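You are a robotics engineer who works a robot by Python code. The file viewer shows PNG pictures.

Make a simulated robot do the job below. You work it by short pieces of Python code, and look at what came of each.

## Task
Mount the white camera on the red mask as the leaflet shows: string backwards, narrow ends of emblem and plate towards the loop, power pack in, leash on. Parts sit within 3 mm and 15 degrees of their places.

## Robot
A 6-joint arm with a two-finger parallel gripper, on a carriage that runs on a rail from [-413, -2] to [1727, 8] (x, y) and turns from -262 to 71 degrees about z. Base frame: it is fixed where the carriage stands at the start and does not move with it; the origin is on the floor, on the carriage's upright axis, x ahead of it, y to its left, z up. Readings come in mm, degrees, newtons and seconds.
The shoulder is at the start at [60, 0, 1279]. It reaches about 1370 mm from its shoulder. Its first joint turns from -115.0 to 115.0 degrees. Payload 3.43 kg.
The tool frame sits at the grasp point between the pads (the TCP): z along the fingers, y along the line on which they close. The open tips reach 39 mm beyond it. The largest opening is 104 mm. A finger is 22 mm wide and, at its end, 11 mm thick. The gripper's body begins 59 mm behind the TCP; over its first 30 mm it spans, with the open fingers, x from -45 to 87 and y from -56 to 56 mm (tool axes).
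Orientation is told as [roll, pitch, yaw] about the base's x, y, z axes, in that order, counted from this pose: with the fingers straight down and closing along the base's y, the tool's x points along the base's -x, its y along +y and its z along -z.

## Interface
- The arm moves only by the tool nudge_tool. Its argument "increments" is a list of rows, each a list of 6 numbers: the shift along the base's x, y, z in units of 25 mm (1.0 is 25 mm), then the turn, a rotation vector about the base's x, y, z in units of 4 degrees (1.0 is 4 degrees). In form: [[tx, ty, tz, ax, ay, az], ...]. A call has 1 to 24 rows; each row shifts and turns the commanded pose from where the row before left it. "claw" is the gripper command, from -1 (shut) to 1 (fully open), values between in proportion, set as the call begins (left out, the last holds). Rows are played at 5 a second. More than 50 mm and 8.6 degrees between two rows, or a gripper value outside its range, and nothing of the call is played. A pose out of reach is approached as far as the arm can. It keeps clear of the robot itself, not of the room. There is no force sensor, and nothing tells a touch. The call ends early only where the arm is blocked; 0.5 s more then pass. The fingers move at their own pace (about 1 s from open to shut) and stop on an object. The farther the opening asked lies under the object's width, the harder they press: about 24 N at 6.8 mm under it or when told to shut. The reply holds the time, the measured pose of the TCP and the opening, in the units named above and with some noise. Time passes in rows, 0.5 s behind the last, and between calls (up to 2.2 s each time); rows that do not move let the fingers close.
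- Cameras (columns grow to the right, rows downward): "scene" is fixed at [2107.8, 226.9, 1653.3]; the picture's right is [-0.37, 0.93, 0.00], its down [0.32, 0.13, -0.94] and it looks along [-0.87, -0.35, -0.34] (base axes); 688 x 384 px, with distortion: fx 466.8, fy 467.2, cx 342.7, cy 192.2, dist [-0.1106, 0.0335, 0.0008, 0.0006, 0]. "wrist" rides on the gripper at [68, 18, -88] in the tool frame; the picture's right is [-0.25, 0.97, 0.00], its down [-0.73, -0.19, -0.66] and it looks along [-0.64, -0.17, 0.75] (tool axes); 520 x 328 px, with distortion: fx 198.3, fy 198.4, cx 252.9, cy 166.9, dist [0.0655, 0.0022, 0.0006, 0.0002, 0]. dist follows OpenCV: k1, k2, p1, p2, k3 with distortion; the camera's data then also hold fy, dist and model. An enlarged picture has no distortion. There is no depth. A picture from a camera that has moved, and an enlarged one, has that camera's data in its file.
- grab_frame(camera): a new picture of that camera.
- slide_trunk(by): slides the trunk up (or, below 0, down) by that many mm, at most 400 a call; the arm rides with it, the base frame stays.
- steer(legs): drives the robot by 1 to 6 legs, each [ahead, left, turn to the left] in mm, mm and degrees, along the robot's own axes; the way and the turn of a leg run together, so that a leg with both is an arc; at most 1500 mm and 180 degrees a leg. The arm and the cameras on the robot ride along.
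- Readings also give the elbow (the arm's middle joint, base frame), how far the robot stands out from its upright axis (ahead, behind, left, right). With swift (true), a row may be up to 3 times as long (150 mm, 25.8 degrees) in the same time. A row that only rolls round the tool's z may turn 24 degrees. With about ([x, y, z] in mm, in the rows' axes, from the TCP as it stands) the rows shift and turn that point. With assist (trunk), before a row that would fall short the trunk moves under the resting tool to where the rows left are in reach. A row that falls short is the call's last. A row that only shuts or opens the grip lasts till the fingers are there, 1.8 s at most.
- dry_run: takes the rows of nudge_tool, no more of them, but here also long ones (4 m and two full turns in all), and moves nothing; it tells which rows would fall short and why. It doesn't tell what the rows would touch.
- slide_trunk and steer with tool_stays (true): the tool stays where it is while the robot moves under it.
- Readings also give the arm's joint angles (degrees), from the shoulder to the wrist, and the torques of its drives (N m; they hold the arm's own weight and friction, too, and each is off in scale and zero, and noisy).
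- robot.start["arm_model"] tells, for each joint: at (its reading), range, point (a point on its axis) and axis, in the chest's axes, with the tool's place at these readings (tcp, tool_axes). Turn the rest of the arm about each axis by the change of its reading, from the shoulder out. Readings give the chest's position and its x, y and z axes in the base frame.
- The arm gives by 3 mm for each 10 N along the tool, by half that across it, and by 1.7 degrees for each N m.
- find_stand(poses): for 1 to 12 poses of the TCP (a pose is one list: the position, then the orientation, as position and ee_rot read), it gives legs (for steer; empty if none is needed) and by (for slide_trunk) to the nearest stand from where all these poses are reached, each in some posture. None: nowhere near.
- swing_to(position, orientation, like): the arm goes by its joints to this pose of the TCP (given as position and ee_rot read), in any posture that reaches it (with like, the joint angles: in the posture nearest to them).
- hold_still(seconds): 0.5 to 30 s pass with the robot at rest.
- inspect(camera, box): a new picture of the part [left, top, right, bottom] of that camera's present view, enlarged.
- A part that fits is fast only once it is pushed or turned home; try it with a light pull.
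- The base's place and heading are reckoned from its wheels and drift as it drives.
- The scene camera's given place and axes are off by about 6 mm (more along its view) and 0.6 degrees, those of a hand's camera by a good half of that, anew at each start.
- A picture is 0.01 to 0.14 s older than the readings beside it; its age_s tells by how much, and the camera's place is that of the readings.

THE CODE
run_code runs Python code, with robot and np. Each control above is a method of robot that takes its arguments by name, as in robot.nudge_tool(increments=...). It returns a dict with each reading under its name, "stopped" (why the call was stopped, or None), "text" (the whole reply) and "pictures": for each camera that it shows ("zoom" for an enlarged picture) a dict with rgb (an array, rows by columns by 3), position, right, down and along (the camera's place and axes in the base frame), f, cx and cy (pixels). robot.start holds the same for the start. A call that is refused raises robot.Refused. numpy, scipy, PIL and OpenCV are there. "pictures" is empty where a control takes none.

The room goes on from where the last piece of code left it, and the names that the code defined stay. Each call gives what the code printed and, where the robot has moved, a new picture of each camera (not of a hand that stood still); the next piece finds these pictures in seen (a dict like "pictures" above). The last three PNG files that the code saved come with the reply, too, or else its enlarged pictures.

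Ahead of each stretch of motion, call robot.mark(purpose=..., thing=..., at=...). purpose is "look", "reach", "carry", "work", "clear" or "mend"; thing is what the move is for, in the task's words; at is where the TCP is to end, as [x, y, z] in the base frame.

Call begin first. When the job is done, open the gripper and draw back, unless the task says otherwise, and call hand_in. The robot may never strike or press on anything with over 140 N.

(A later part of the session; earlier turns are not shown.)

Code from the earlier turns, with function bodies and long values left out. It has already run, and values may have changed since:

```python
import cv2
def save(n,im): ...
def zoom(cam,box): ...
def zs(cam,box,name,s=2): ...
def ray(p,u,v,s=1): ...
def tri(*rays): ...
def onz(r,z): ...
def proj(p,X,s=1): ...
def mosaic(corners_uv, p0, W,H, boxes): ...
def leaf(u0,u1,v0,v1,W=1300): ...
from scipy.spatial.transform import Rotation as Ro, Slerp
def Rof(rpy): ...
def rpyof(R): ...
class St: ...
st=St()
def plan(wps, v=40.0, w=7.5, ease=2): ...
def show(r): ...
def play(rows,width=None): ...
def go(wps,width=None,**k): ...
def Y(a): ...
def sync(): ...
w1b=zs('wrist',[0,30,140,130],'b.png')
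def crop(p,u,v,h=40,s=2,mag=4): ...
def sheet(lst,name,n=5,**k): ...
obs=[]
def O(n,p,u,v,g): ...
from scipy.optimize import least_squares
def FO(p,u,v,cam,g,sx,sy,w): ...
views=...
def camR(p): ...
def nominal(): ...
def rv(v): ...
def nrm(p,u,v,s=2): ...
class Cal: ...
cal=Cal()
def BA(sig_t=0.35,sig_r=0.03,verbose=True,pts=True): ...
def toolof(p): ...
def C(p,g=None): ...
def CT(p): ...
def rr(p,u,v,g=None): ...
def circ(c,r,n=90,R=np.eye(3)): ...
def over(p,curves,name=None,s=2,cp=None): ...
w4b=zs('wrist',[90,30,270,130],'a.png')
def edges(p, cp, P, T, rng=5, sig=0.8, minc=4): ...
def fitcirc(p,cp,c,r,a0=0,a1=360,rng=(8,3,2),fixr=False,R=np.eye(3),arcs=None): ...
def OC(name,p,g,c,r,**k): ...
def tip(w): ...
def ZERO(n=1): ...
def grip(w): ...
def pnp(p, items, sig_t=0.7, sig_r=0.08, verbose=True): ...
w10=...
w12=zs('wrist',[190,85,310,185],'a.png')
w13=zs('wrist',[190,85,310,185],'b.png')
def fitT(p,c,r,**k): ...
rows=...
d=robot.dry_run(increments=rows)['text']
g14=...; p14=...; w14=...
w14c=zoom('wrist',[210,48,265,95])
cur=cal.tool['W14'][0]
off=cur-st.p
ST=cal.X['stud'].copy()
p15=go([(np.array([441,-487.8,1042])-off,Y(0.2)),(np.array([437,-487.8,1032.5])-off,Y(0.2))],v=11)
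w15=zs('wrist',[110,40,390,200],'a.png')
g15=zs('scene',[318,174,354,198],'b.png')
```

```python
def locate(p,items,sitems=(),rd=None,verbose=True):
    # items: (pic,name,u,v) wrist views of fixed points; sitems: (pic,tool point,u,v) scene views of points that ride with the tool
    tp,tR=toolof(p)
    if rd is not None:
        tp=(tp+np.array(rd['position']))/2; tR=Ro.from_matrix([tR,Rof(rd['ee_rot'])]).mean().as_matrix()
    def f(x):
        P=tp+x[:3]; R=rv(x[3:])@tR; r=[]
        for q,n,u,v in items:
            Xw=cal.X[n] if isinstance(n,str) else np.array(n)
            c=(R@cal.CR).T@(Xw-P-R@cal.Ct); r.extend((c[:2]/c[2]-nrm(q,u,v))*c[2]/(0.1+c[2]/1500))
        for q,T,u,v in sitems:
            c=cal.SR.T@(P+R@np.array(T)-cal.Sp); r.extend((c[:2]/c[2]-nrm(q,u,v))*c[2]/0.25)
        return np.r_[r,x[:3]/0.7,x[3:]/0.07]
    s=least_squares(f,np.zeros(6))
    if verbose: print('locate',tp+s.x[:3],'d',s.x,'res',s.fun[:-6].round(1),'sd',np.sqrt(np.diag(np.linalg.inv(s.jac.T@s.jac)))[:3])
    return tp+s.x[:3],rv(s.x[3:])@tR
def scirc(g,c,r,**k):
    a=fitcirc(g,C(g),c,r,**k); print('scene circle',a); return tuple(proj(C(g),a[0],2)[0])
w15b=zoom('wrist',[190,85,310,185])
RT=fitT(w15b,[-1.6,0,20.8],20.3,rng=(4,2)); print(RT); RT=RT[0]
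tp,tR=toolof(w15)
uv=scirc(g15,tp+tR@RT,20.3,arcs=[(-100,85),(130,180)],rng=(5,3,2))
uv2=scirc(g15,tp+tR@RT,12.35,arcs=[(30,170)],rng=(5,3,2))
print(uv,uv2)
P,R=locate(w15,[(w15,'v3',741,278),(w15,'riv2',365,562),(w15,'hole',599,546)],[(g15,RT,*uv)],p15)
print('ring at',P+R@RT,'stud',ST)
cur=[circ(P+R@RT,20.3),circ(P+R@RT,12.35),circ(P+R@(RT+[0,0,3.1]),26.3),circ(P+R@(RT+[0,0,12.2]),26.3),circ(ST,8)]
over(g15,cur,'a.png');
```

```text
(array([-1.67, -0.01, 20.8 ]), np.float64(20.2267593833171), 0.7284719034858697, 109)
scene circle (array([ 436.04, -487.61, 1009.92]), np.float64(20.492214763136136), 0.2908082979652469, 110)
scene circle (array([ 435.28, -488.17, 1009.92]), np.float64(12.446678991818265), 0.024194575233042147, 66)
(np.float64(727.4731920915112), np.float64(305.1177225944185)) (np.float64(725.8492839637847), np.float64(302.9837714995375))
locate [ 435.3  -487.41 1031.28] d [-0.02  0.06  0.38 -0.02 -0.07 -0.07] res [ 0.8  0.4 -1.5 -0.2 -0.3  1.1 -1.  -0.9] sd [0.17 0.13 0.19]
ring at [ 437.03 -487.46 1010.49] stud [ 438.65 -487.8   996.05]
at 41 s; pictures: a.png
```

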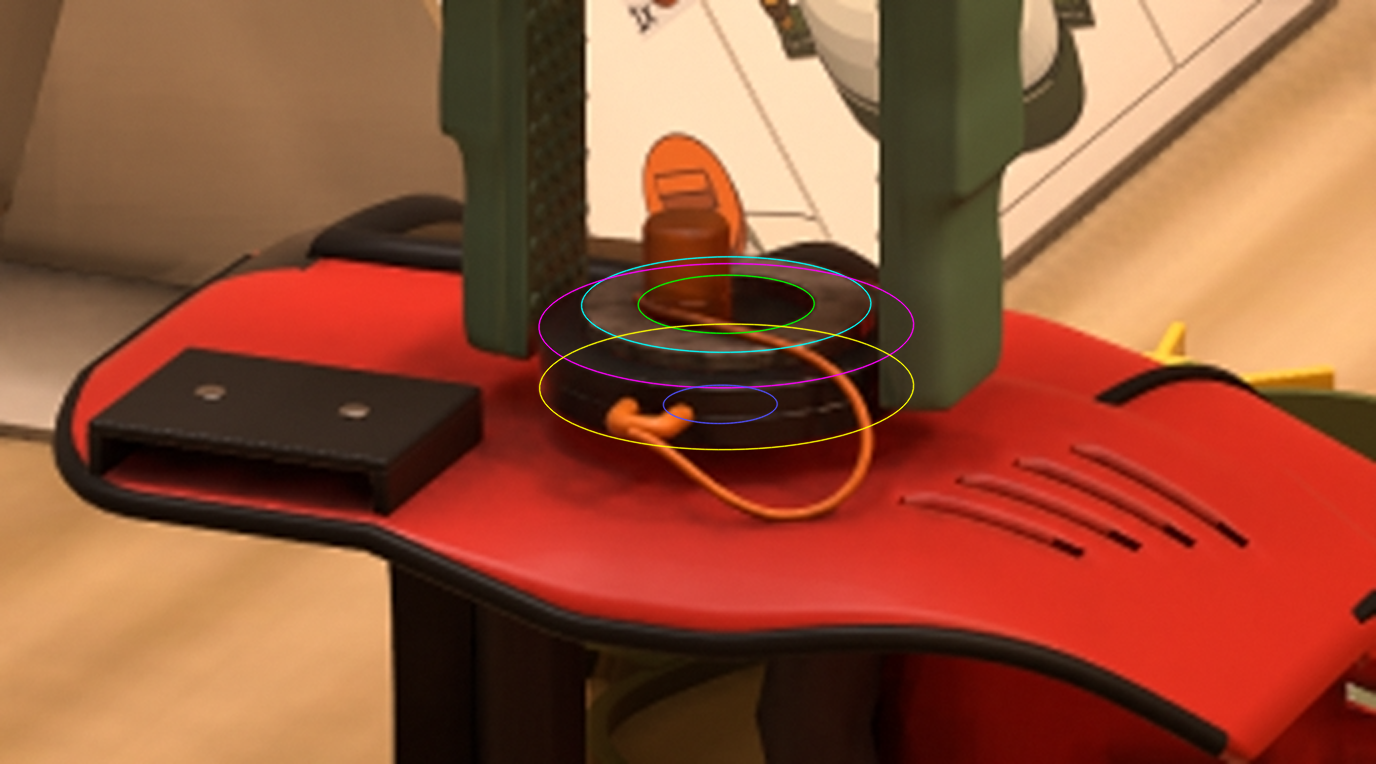

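```python
def Cp(p,pose):
    q=dict(p); q['position']=pose[0]+pose[1]@cal.Ct; q['right'],q['down'],q['along']=(pose[1]@cal.CR).T; return q
def ortho(p,cp,c,h,res=0.1,R=np.eye(3)):
    g=np.arange(-round(h/res),round(h/res)+1)*res; xx,yy=np.meshgrid(g,g)
    P=np.array(c)+np.stack([xx.ravel(),yy.ravel(),0*xx.ravel()],1)@R.T
    uv=proj(cp,P).astype(np.float32).reshape(len(g),len(g),2)
    return cv2.remap(p['rgb'],uv[...,0],uv[...,1],cv2.INTER_CUBIC,borderMode=cv2.BORDER_REPLICATE)
def track(ref,refcp,Xw,new,newcp,h=3.5,sr=3.,res=0.1):
    a=ortho(ref,refcp,Xw,h,res); b=ortho(new,newcp,Xw,h+sr,res)
    m=cv2.matchTemplate(b.astype(np.float32),a.astype(np.float32),cv2.TM_CCOEFF_NORMED)
    iy,ix=np.unravel_index(m.argmax(),m.shape); d=np.array([ix,iy])*res-sr
    u,v=proj(newcp,np.array(Xw)+[d[0],d[1],0],2)[0]
    return u,v,float(m.max())
LM={}   # name -> (ref picture, its camera, point)
def addlm(name,p,pose,u,v,z):
    cp=Cp(p,pose); LM[name]=(p,cp,onz(ray(cp,u,v,2),z))
pose15=(P,R)
addlm('v3',w15,pose15,741,278,cal.X['v3'][2]);addlm('v4',w15,pose15,759,204,990.2);addlm('riv2',w15,pose15,365,562,cal.X['riv2'][2])
addlm('r1',w15,pose15,425,136,992.0);addlm('vis',w15,pose15,266,94,993.)
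def lms(names,minq=0.8):
    items=[]; base=robot.grab_frame(camera='wrist')['pictures']['wrist']; cb=C(base)
    for n in names:
        ref,rcp,Xw=LM[n]; u,v=proj(cb,Xw)[0]
        if not(12<u<508 and 12<v<316): continue
        z=zoom('wrist',[int(max(0,u-35)),int(max(0,v-25)),int(min(520,u+35)),int(min(328,v+25))])
        u,v,q=track(ref,rcp,Xw,z,C(z))
        if q>minq: items.append((z,Xw,u,v))
        else: print('lost',n,round(q,2))
    return base,items
def ringcheck(rd,name='a.png'):
    base,items=lms(['v3','v4','riv2','r1','vis'])
    wz=zoom('wrist',[190,85,310,185]); T=fitT(wz,RT,20.3,rng=(4,2))[0]; print('in hand',T)
    g=zoom('scene',[318,174,354,198]); P,R=locate(base,items,(),rd,verbose=False)
    a=fitcirc(g,C(g),P+R@T,20.4,arcs=[(-100,85),(130,180)],rng=(6,3,2),fixr=True); uv=proj(C(g),a[0],2)[0]
    P,R=locate(base,items,[(g,T,*uv)],rd)
    print('ring-stud',P+R@T-ST,'ring bottom z',(P+R@T)[2]-12.2)
    over(g,[circ(P+R@T,20.3),circ(P+R@(T+[0,0,12.2]),26.3)],name); return P,R
p16=go([(st.p+[1.6,-0.3,-1.2],st.R)],v=5)
P,R=ringcheck(p16)
```

```text
t 41.8 pos [438.1, -486.8, 1029.3] rot [-0.1, -0.1, 0.2] w 52.8 stopped None
  cmd [ 439.91 -488.26 1031.64] [0.  0.  0.2] q [13.4, 25.1, 0.0, 126.2, 0.1, 28.5, -49.6] tau [0.35, -29.21, 0.0, -6.08, -0.16, -0.04, 0.02]
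lost riv2 0.71
in hand [-1.68  0.   20.8 ]
locate [ 437.65 -487.52 1029.58] d [ 0.01 -0.87  0.49 -0.    0.    0.  ] res [ 0.1 -0.   0.1  0.4 -0.1 -0.3 -0.4  0.1 -0.  -0.1] sd [0.1  0.1  0.19]
ring-stud [ 0.7   0.25 12.74] ring bottom z 996.5867453955389
at 42 s; pictures: scene, wrist, a.png
```

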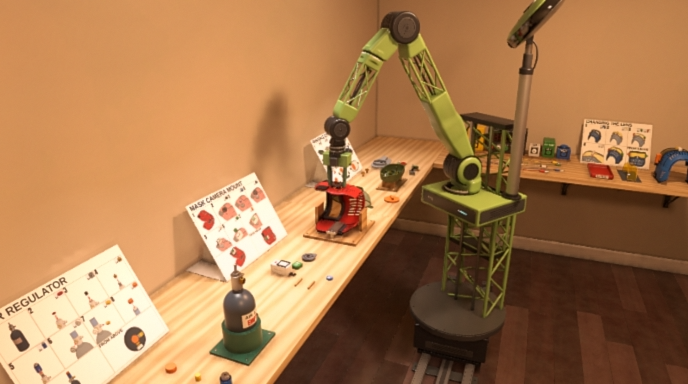

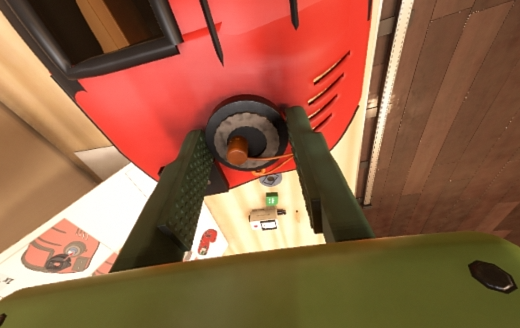

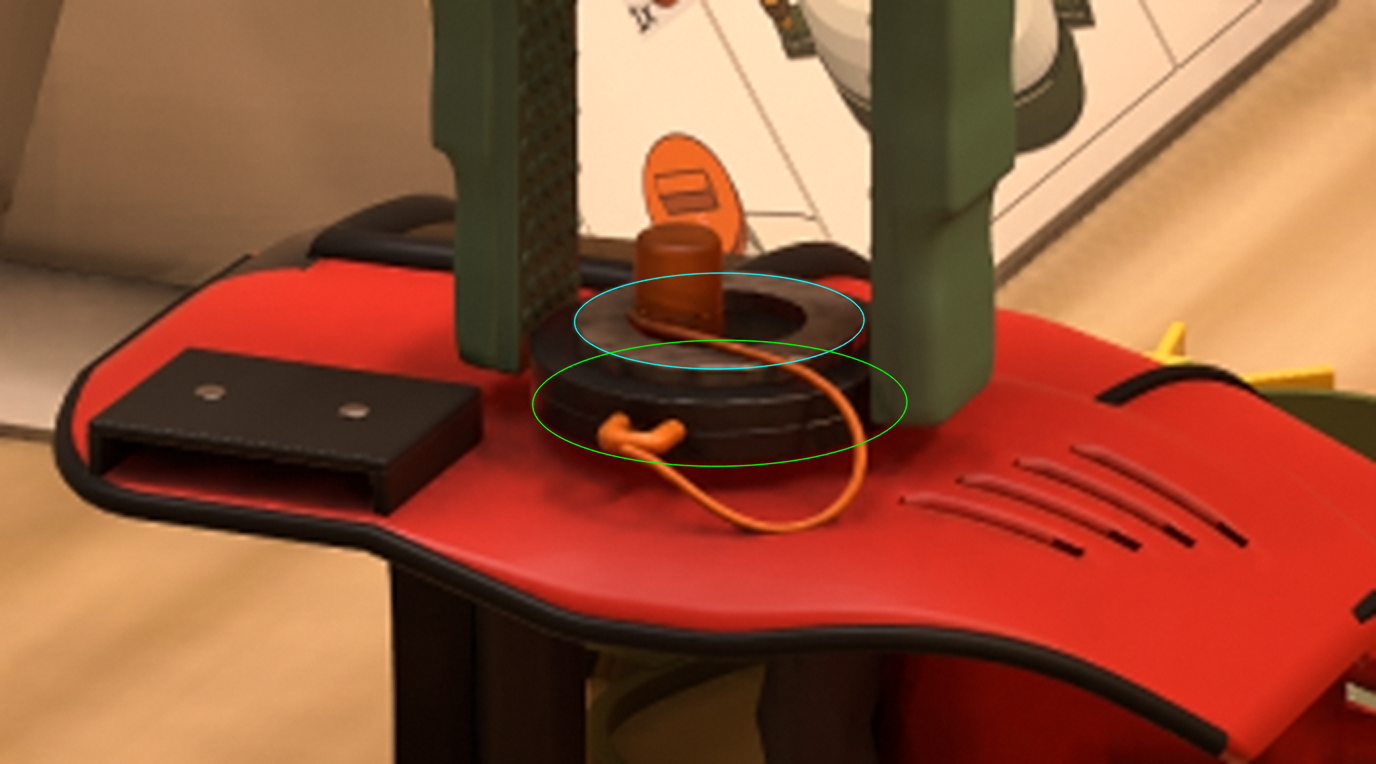

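```python
p17=go([(st.p+[-0.5,-0.15,-5.2],st.R)],v=2.5,ease=1)
P,R=ringcheck(p17)
```

```text
t 42.9 pos [436.3, -487.3, 1023.8] rot [-0.1, -0.1, 0.2] w 52.8 stopped None
  cmd [ 439.41 -488.41 1026.44] [0.  0.  0.2] q [13.4, 25.5, 0.0, 126.4, -0.1, 27.9, -49.4] tau [-1.46, -27.93, 0.21, -6.38, 0.72, -0.41, -0.19]
lost riv2 0.78
in hand [-1.7   0.04 20.8 ]
locate [ 437.04 -487.58 1024.89] d [-0.02 -0.22  1.3   0.01  0.   -0.03] res [ 0.4  0.5  0.1  1.   0.  -0.7 -0.8 -0.2 -0.3 -0.2] sd [0.1  0.1  0.18]
ring-stud [0.11 0.22 8.04] ring bottom z 991.8878786776411
at 43 s; pictures: scene, wrist, a.png
```

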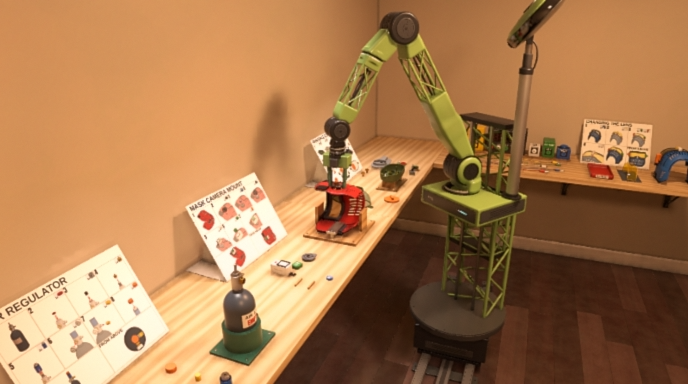

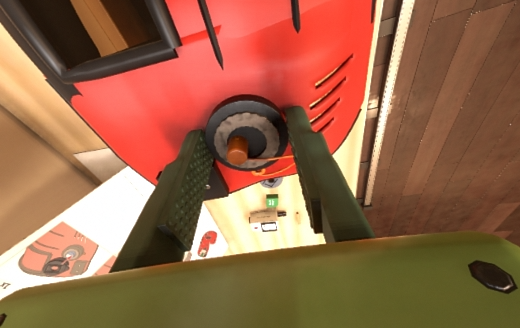

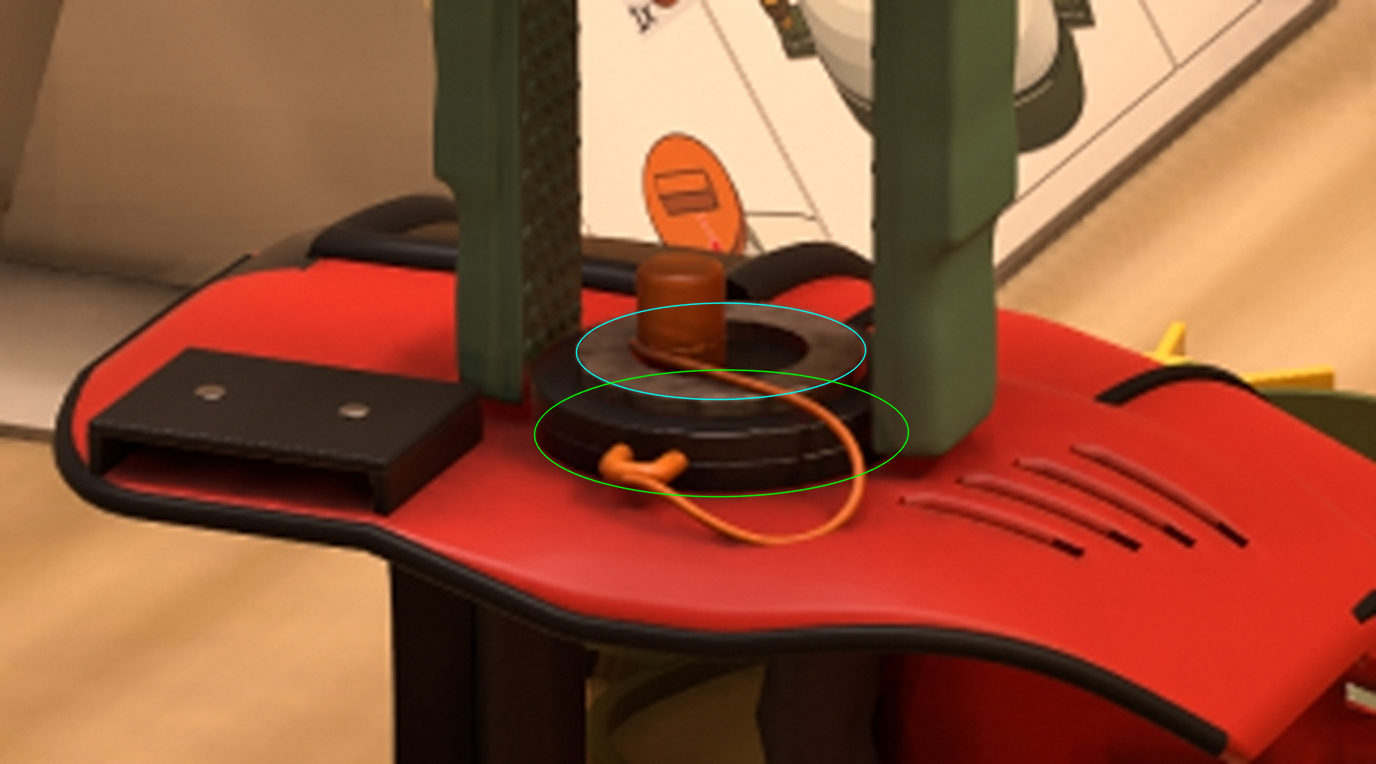

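```python
robot.mark(purpose='work',thing='black ring with the string',at=[437,-487.6,1024.5])
p18=go([(st.p+[0,0,-4.0],st.R)],v=2.5,ease=1)
P,R=ringcheck(p18)
```

```text
t 43.7 pos [435.8, -487.5, 1024.0] rot [-0.2, -0.1, 0.2] w 52.8 stopped None
  cmd [ 439.41 -488.41 1022.44] [0.  0.  0.2] q [13.4, 25.5, 0.0, 126.5, -0.1, 27.8, -49.4] tau [-2.05, -23.78, -0.02, -4.74, 0.47, -0.01, -0.01]
in hand [-1.68 -0.01 20.8 ]
locate [ 436.56 -487.86 1025.25] d [-0.23 -0.09 -0.18  0.01  0.01 -0.03] res [ 0.6  0.4  0.3  0.7 -0.8 -0.4 -0.2 -0.4 -0.5  0.1 -0.6 -0.9] sd [0.1  0.09 0.16]
ring-stud [-0.35 -0.13  8.4 ] ring bottom z 992.2495756865054
at 44 s; pictures: scene, wrist, a.png
```

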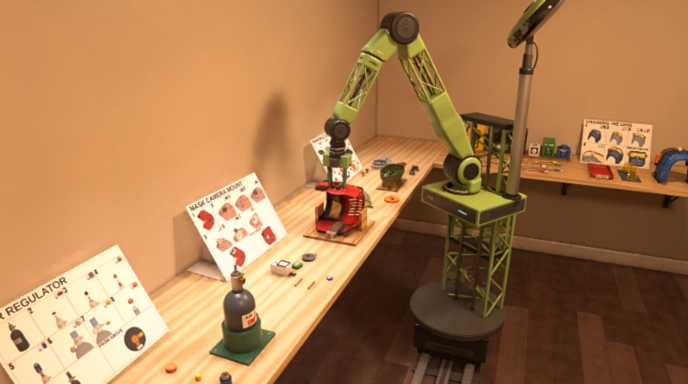

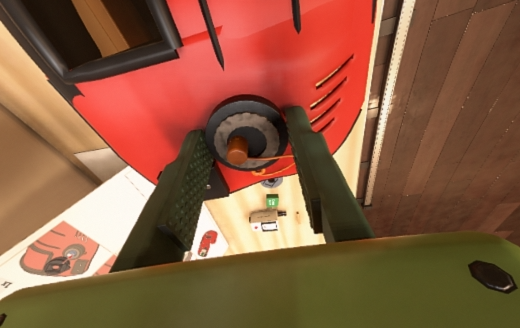

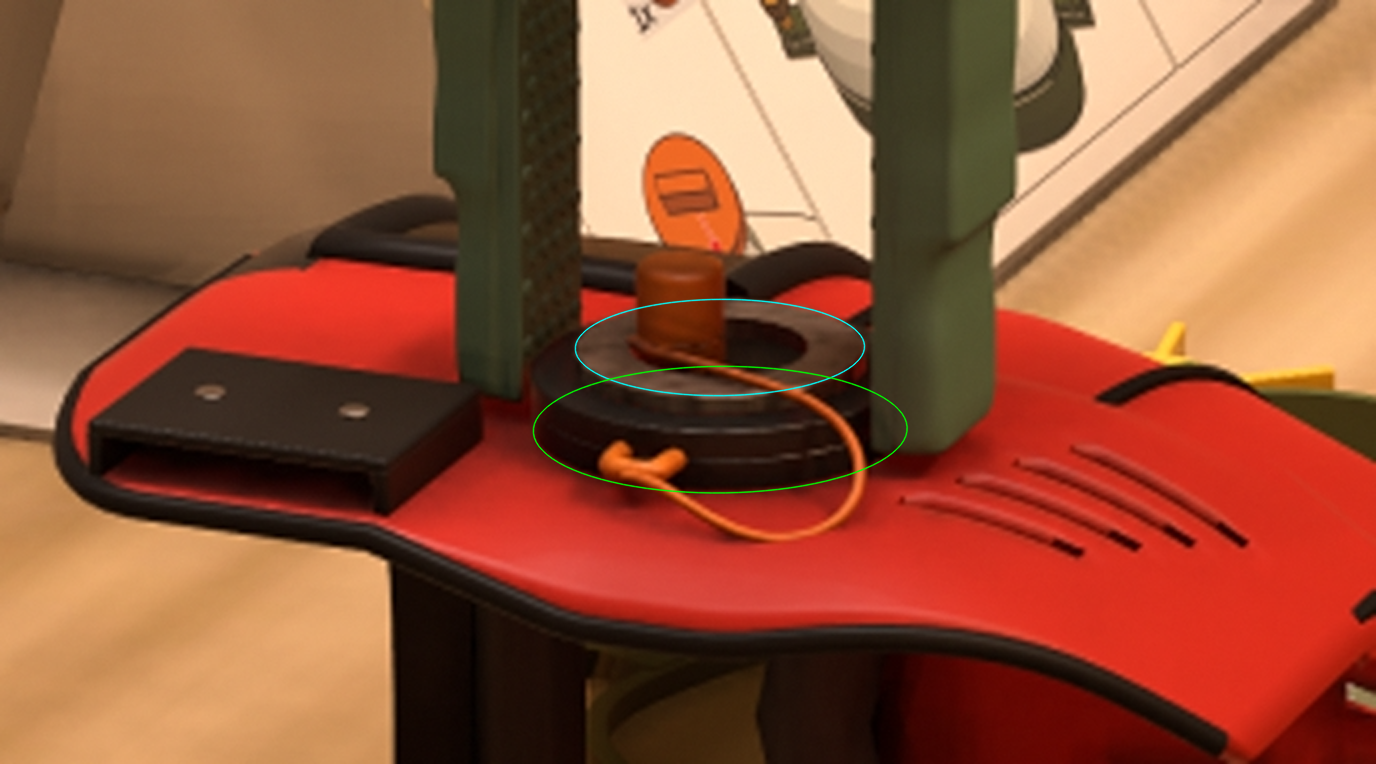

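```python
p19=go([(st.p+[0,0,6.8],st.R)],v=4,ease=1)
P,R=ringcheck(p19)
```

```text
t 44.4 pos [435.8, -487.6, 1024.0] rot [-0.2, -0.1, 0.2] w 52.8 stopped None
  cmd [ 439.41 -488.41 1029.24] [0.  0.  0.2] q [13.5, 25.4, 0.0, 126.5, -0.1, 27.9, -49.5] tau [0.7, -32.05, 0.3, -7.69, -0.16, -0.05, 0.02]
in hand [-1.67  0.04 20.8 ]
locate [ 436.59 -487.89 1025.27] d [-0.22 -0.02 -0.17  0.02  0.01 -0.02] res [ 1.  -0.   0.2  0.9 -0.6 -0.5 -0.3 -0.3 -0.6  0.2 -0.3 -0.8] sd [0.1  0.09 0.16]
ring-stud [-0.34 -0.09  8.42] ring bottom z 992.2726891727705
at 44 s; pictures: scene, wrist, a.png
```

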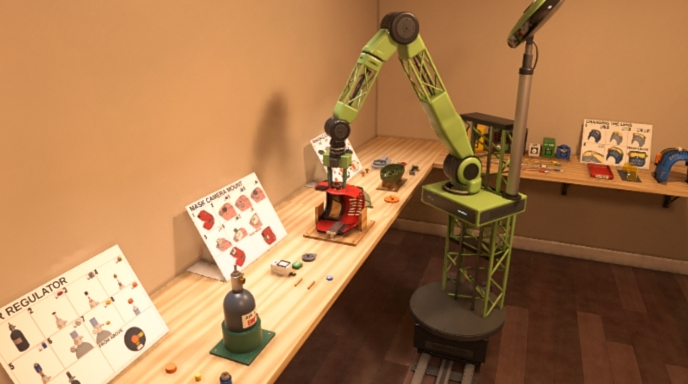

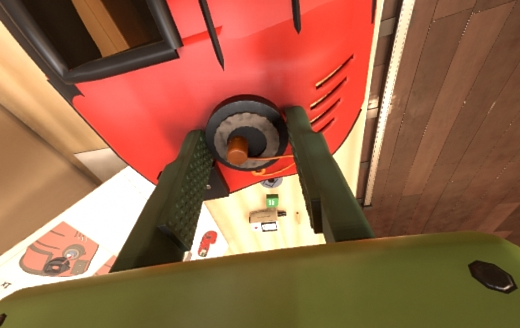

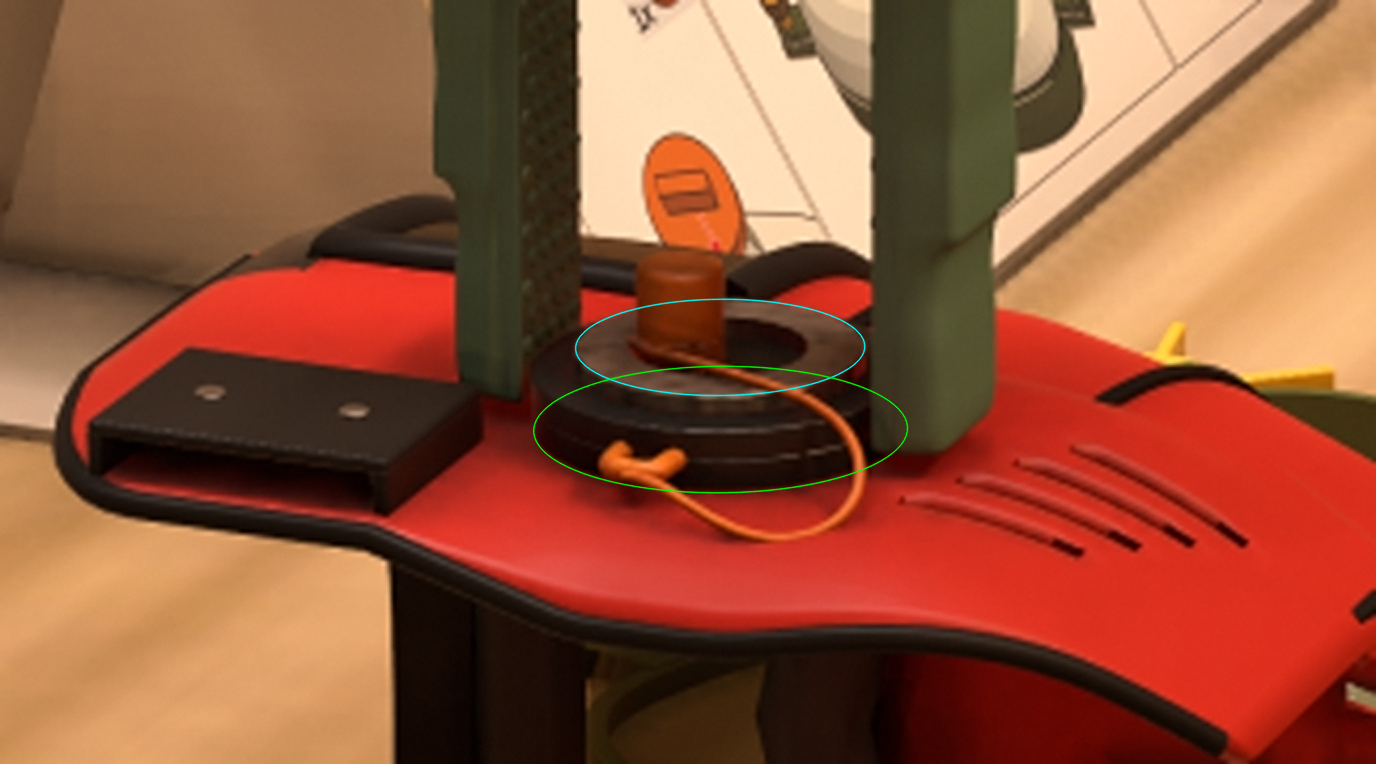

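```python
RC=P+R@RT; print('ring seated',RC)
wz=zs('wrist',[190,85,310,185],'c.png')
cpw=Cp(wz,(P,R))
capP=onz(ray(cpw,433,474,2),RC[2]-3.1+13.8); print('cap',capP)
gz=zoom('scene',[318,174,354,198]); print(onz(rr(gz,681,264),capP[2]))
off=np.array([-2.2,0.7,-1.8])
robot.mark(purpose='clear',thing='black ring with the string',at=[436.6,-487.9,1036])
play(ZERO(1)+plan([(np.array([437,-488.5,1036.5])-off,st.R)],v=8,ease=1),width=58)
robot.mark(purpose='reach',thing='orange leash cap',at=[capP[0]-2,capP[1],1031.5])
p20=play(plan([(np.r_[capP[0]-2,capP[1],1036.5]-off,st.R)],v=4,ease=1),width=26)
w20=zs('wrist',[190,85,310,185],'a.png')
g20=zs('scene',[318,174,354,198],'b.png')
base,items=lms(['v3','v4','riv2','r1','vis']); P,R=locate(base,items,(),p20)
```

```text
ring seated [ 438.3  -487.93 1004.47]
cap [ 439.59 -494.15 1015.17]
[ 436.14 -494.6  1015.17]
t 46.0 pos [437.5, -489.8, 1037.9] rot [-0.2, -0.1, 0.2] w 57.8 stopped None
  cmd [ 439.2 -489.2 1038.3] [0.  0.  0.2] q [13.5, 24.6, 0.0, 125.8, -0.1, 29.5, -49.6] tau [0.53, -28.26, 0.07, -6.59, -0.01, 0.13, -0.03]
t 46.8 pos [437.8, -493.8, 1037.6] rot [-0.1, -0.1, 0.2] w 25.5 stopped None
  cmd [ 439.79 -494.85 1038.3 ] [0.  0.  0.2] q [13.8, 24.9, 0.0, 125.3, 0.0, 29.7, -49.8] tau [0.7, -28.2, -0.06, -6.23, -0.15, -0.05, -0.06]
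lost riv2 0.35
locate [ 437.66 -494.09 1037.15] d [ 0.16  0.03 -0.97 -0.   -0.01 -0.03] res [-0.3  0.1 -0.6  0.5  0.5 -0.7  0.4 -0.1] sd [0.12 0.11 0.31]
at 47 s; pictures: scene, wrist, c.png, a.png, b.png
```

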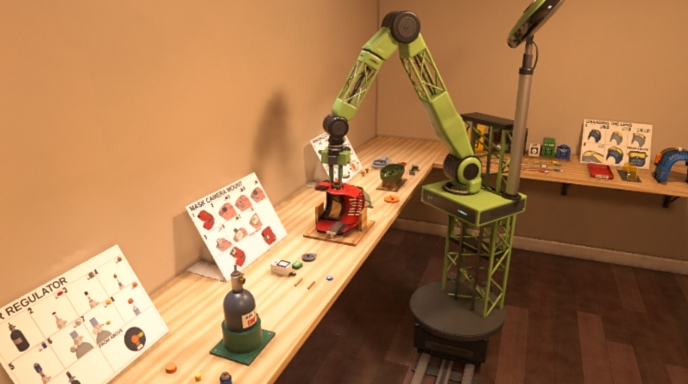

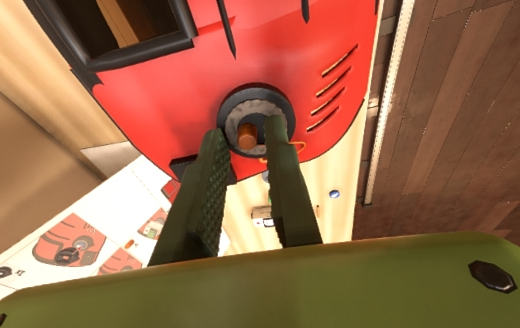

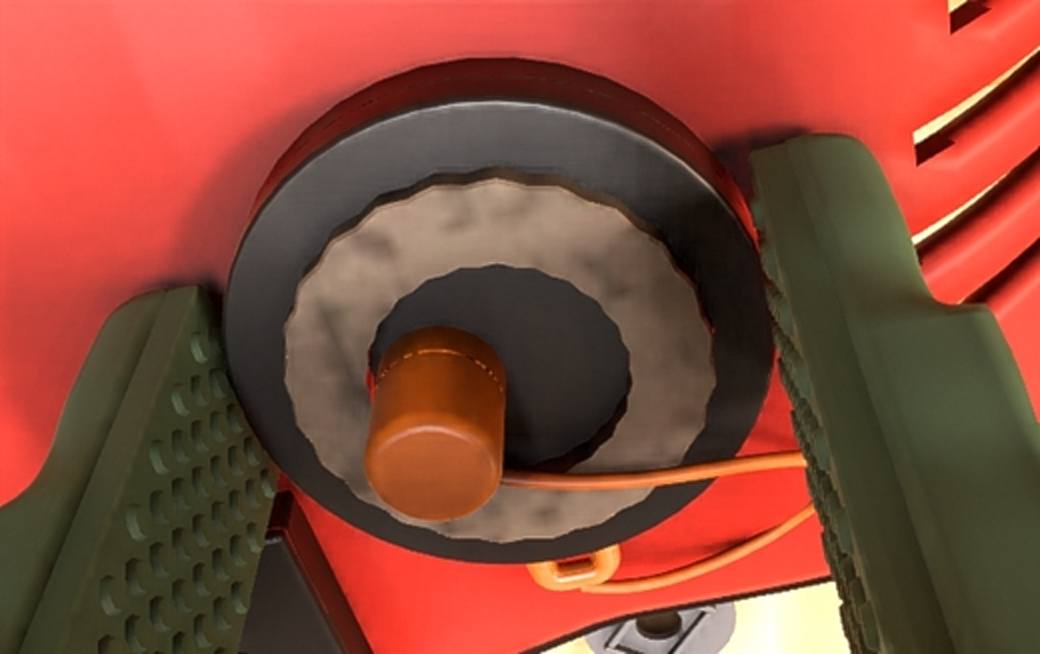

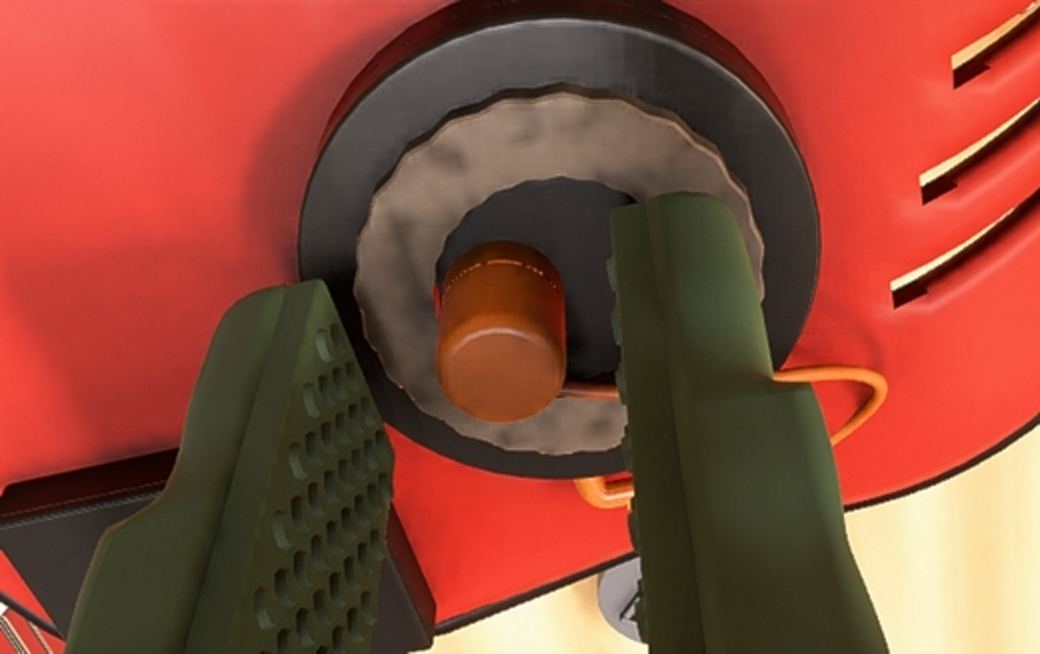

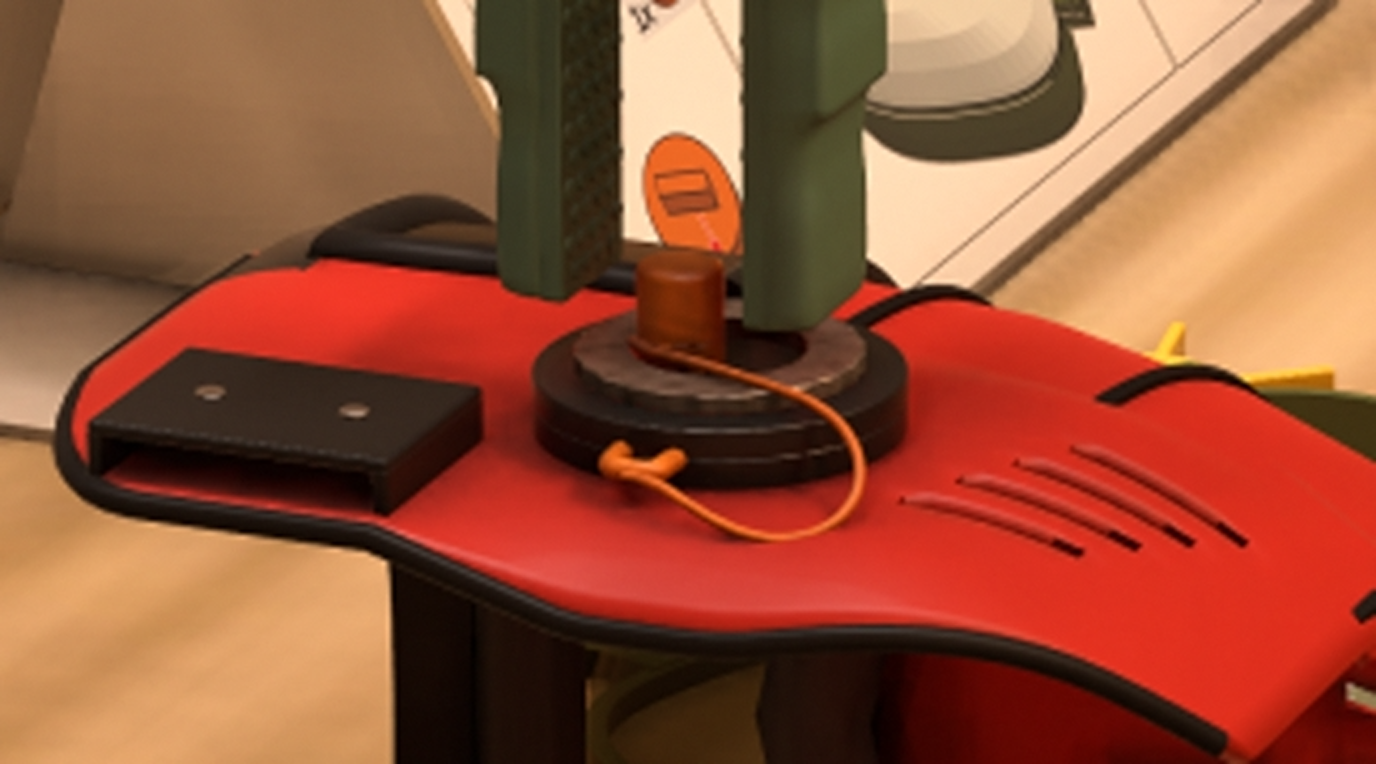

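```python
print(tri(ray(Cp(w20,(P,R)),502,372,2),rr(g20,681,264)))
robot.mark(purpose='reach',thing='orange leash cap',at=[437.7,-493.8,1031.6])
go([(st.p+[0,0.2,-5.6],st.R)],width=19,v=4,ease=1)
p21=grip(6)
w21=zs('wrist',[215,105,295,175],'c.png')
base,items=lms(['v3','v4','r1','vis']); P,R=locate(base,items,(),p21)
off=P-st.p; print(off)
if 11<p21['gripper_width']<13.5:
    robot.mark(purpose='carry',thing='orange leash cap',at=[475,-540,1030])
    p22=go([(st.p+[2,0,20],st.R),(np.array([468,-500,1062])-off,st.R),(np.array([484,-522,1056])-off,st.R),(np.array([475,-540,1037])-off,st.R)],v=14)
    w22=zs('wrist',[180,70,360,200],'a.png')
    g22=zs('scene',[312,172,352,200],'b.png')
```

```text
(array([ 438.64, -493.58, 1016.13]), [0.05, 0.05])
t 47.7 pos [440.0, -494.1, 1031.0] rot [-0.1, -0.1, 0.2] w 18.4 stopped None
  cmd [ 439.79 -494.65 1032.7 ] [0.  0.  0.2] q [13.7, 25.3, 0.0, 125.5, -0.1, 29.1, -49.7] tau [0.22, -29.19, 0.37, -6.48, -0.17, 0.1, 0.03]
t 48.8 pos [439.9, -494.0, 1031.0] rot [-0.1, -0.1, 0.2] w 11.8 stopped None
  cmd [ 439.79 -494.65 1032.7 ] [0.  0.  0.2] q [13.7, 25.3, 0.0, 125.5, -0.1, 29.1, -49.7] tau [0.46, -29.05, 0.25, -6.4, -0.08, 0.04, 0.02]
locate [ 438.65 -493.83 1031.65] d [-1.04 -0.16  0.07  0.01  0.   -0.03] res [-0.1  0.3 -0.1  0.6  0.4 -0.5 -0.3 -0.6] sd [0.12 0.11 0.29]
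[-1.14  0.82 -1.05]
t 51.2 pos [474.9, -539.2, 1035.9] rot [-0.1, -0.1, 0.2] w 11.8 stopped None
  cmd [ 476.14 -540.82 1038.05] [0.  0.  0.2] q [13.9, 28.1, 0.0, 118.2, 0.0, 33.6, -50.0] tau [0.14, -32.16, 0.25, -6.89, -0.14, -0.02, 0.02]
at 51 s; pictures: scene, wrist, c.png, a.png, b.png
```

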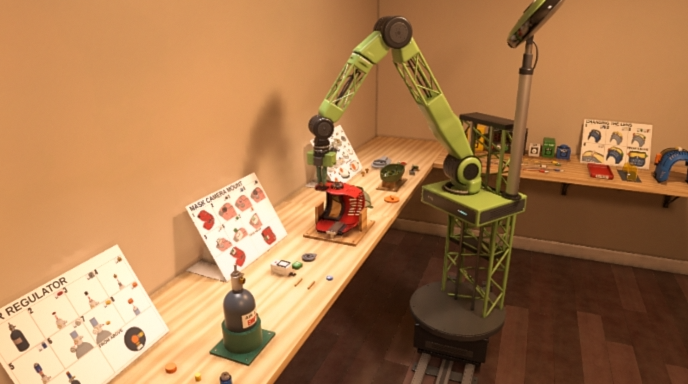

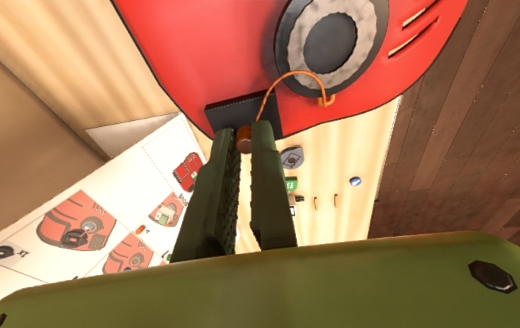

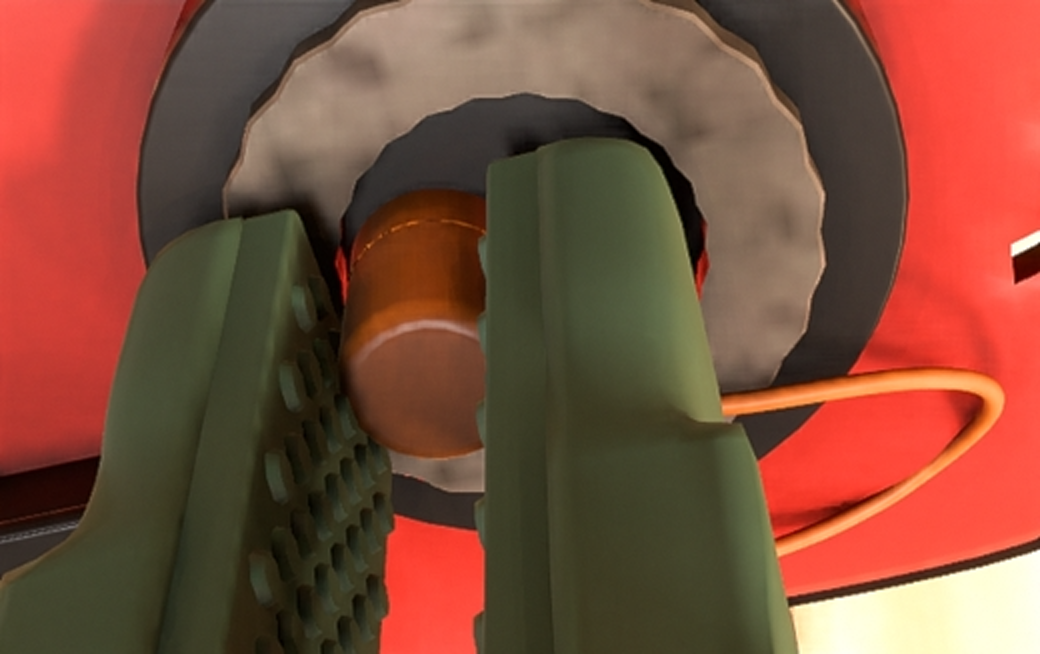

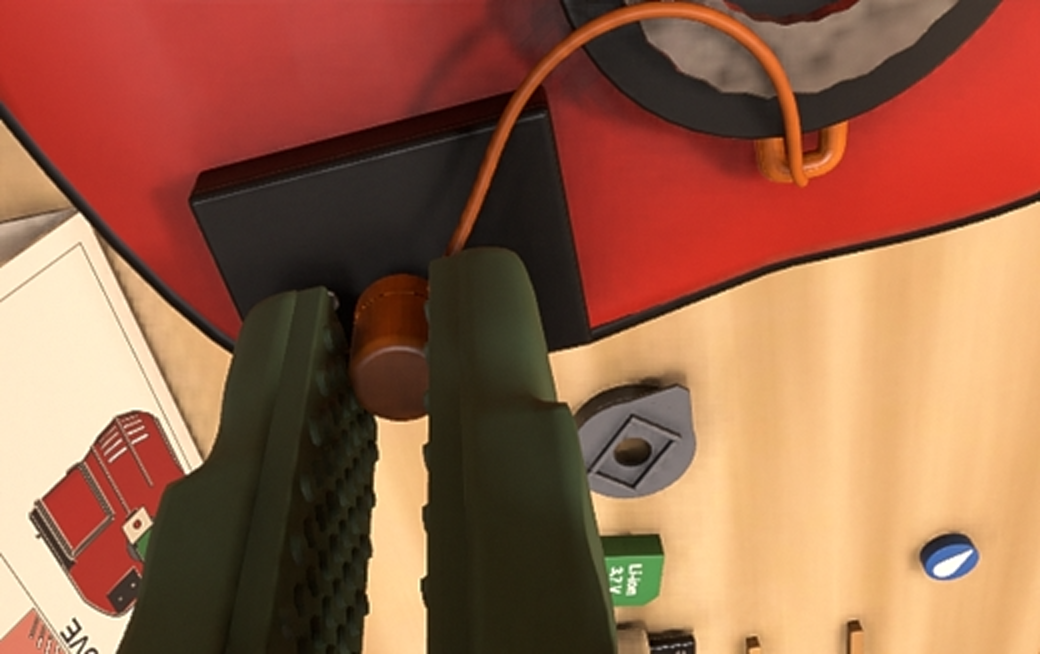

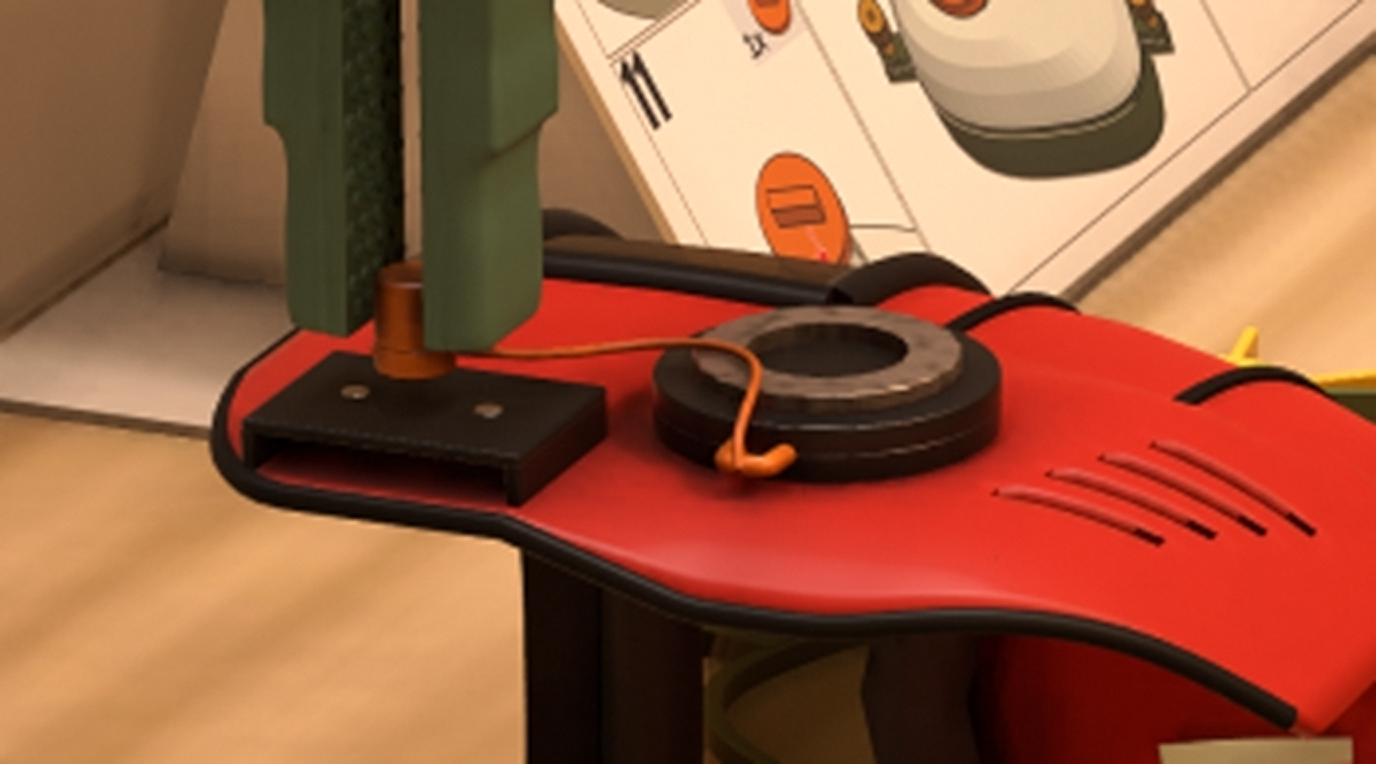

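```python
pts=[(575,513,784),(560,450,782),(538,390,781),(520,310,781),(535,255,781),(570,226,781),(610,222,781),(660,235,781),(710,280,781),(750,335,781),(800,425,781),(830,480,781.5),(858,520,782)]
Q=np.array([onz(rr(w4b,u,v,'W4'),z) for u,v,z in pts]+[[803,-394.8,782.7]])
print(Q, np.linalg.norm(np.diff(Q,axis=0),axis=1).sum())
w22b=zs('wrist',[230,0,420,130],'a.png')
g22b=zs('scene',[314,178,338,194],'b.png')
```

```text
[[ 764.98 -403.01  784.  ]
 [ 761.83 -395.96  782.  ]
 [ 758.2  -389.45  781.  ]
 [ 755.24 -380.37  781.  ]
 [ 756.37 -373.59  781.  ]
 [ 759.89 -369.22  781.  ]
 [ 764.19 -367.41  781.  ]
 [ 769.84 -367.03  781.  ]
 [ 776.21 -370.1   781.  ]
 [ 781.98 -374.84  781.  ]
 [ 790.32 -383.82  781.  ]
 [ 795.76 -389.56  781.5 ]
 [ 800.68 -393.63  782.  ]
 [ 803.   -394.8   782.7 ]] 91.67306175270474
at 51 s; pictures: a.png, b.png
```

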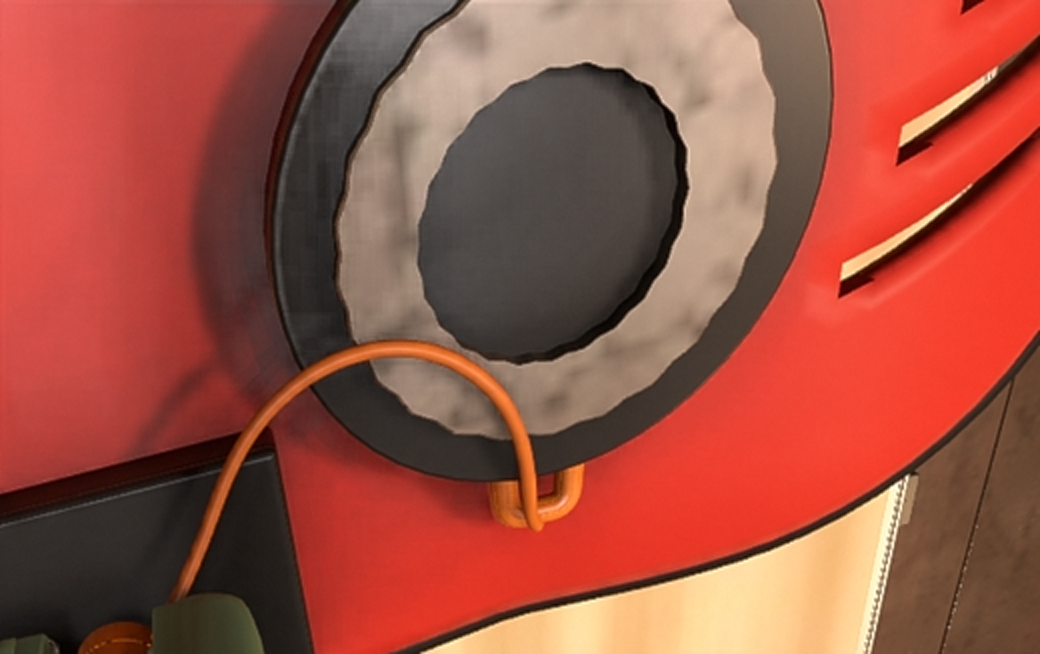

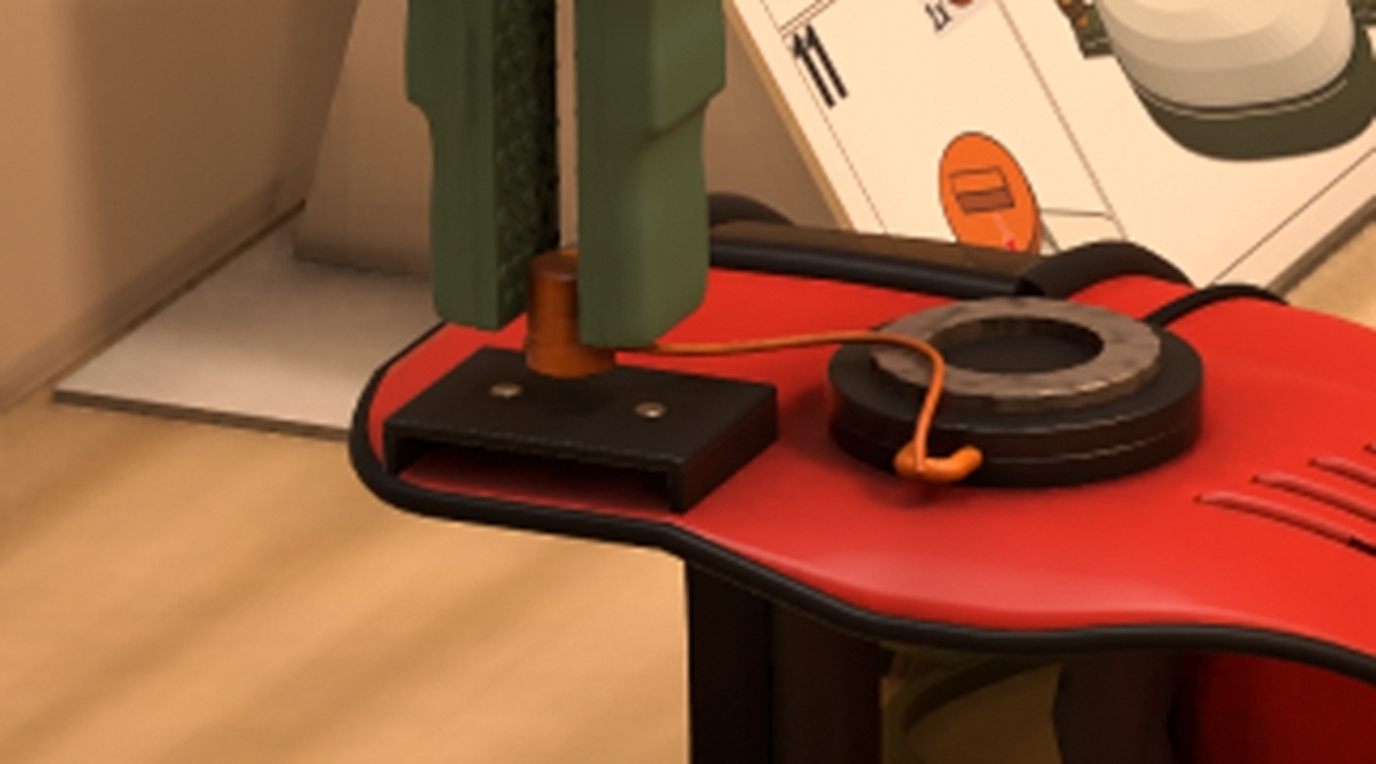

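```python
robot.mark(purpose='mend',thing='string of the leash',at=[546,-492,1038])
p23=go([(np.array([520,-527,1039])-off,st.R),(np.array([545,-492,1036])-off,st.R)],v=17)
w23=zs('wrist',[140,0,400,170],'a.png')
g23=zs('scene',[305,175,350,208],'b.png')
```

```text
t 53.3 pos [545.7, -491.5, 1034.8] rot [-0.1, -0.1, 0.2] w 11.8 stopped None
  cmd [ 546.14 -492.82 1037.05] [0.  0.  0.2] q [6.7, 28.9, 0.0, 116.5, -0.1, 34.4, -42.7] tau [0.67, -32.02, -0.11, -7.39, 0.07, 0.16, 0.0]
at 53 s; pictures: scene, wrist, a.png, b.png
```

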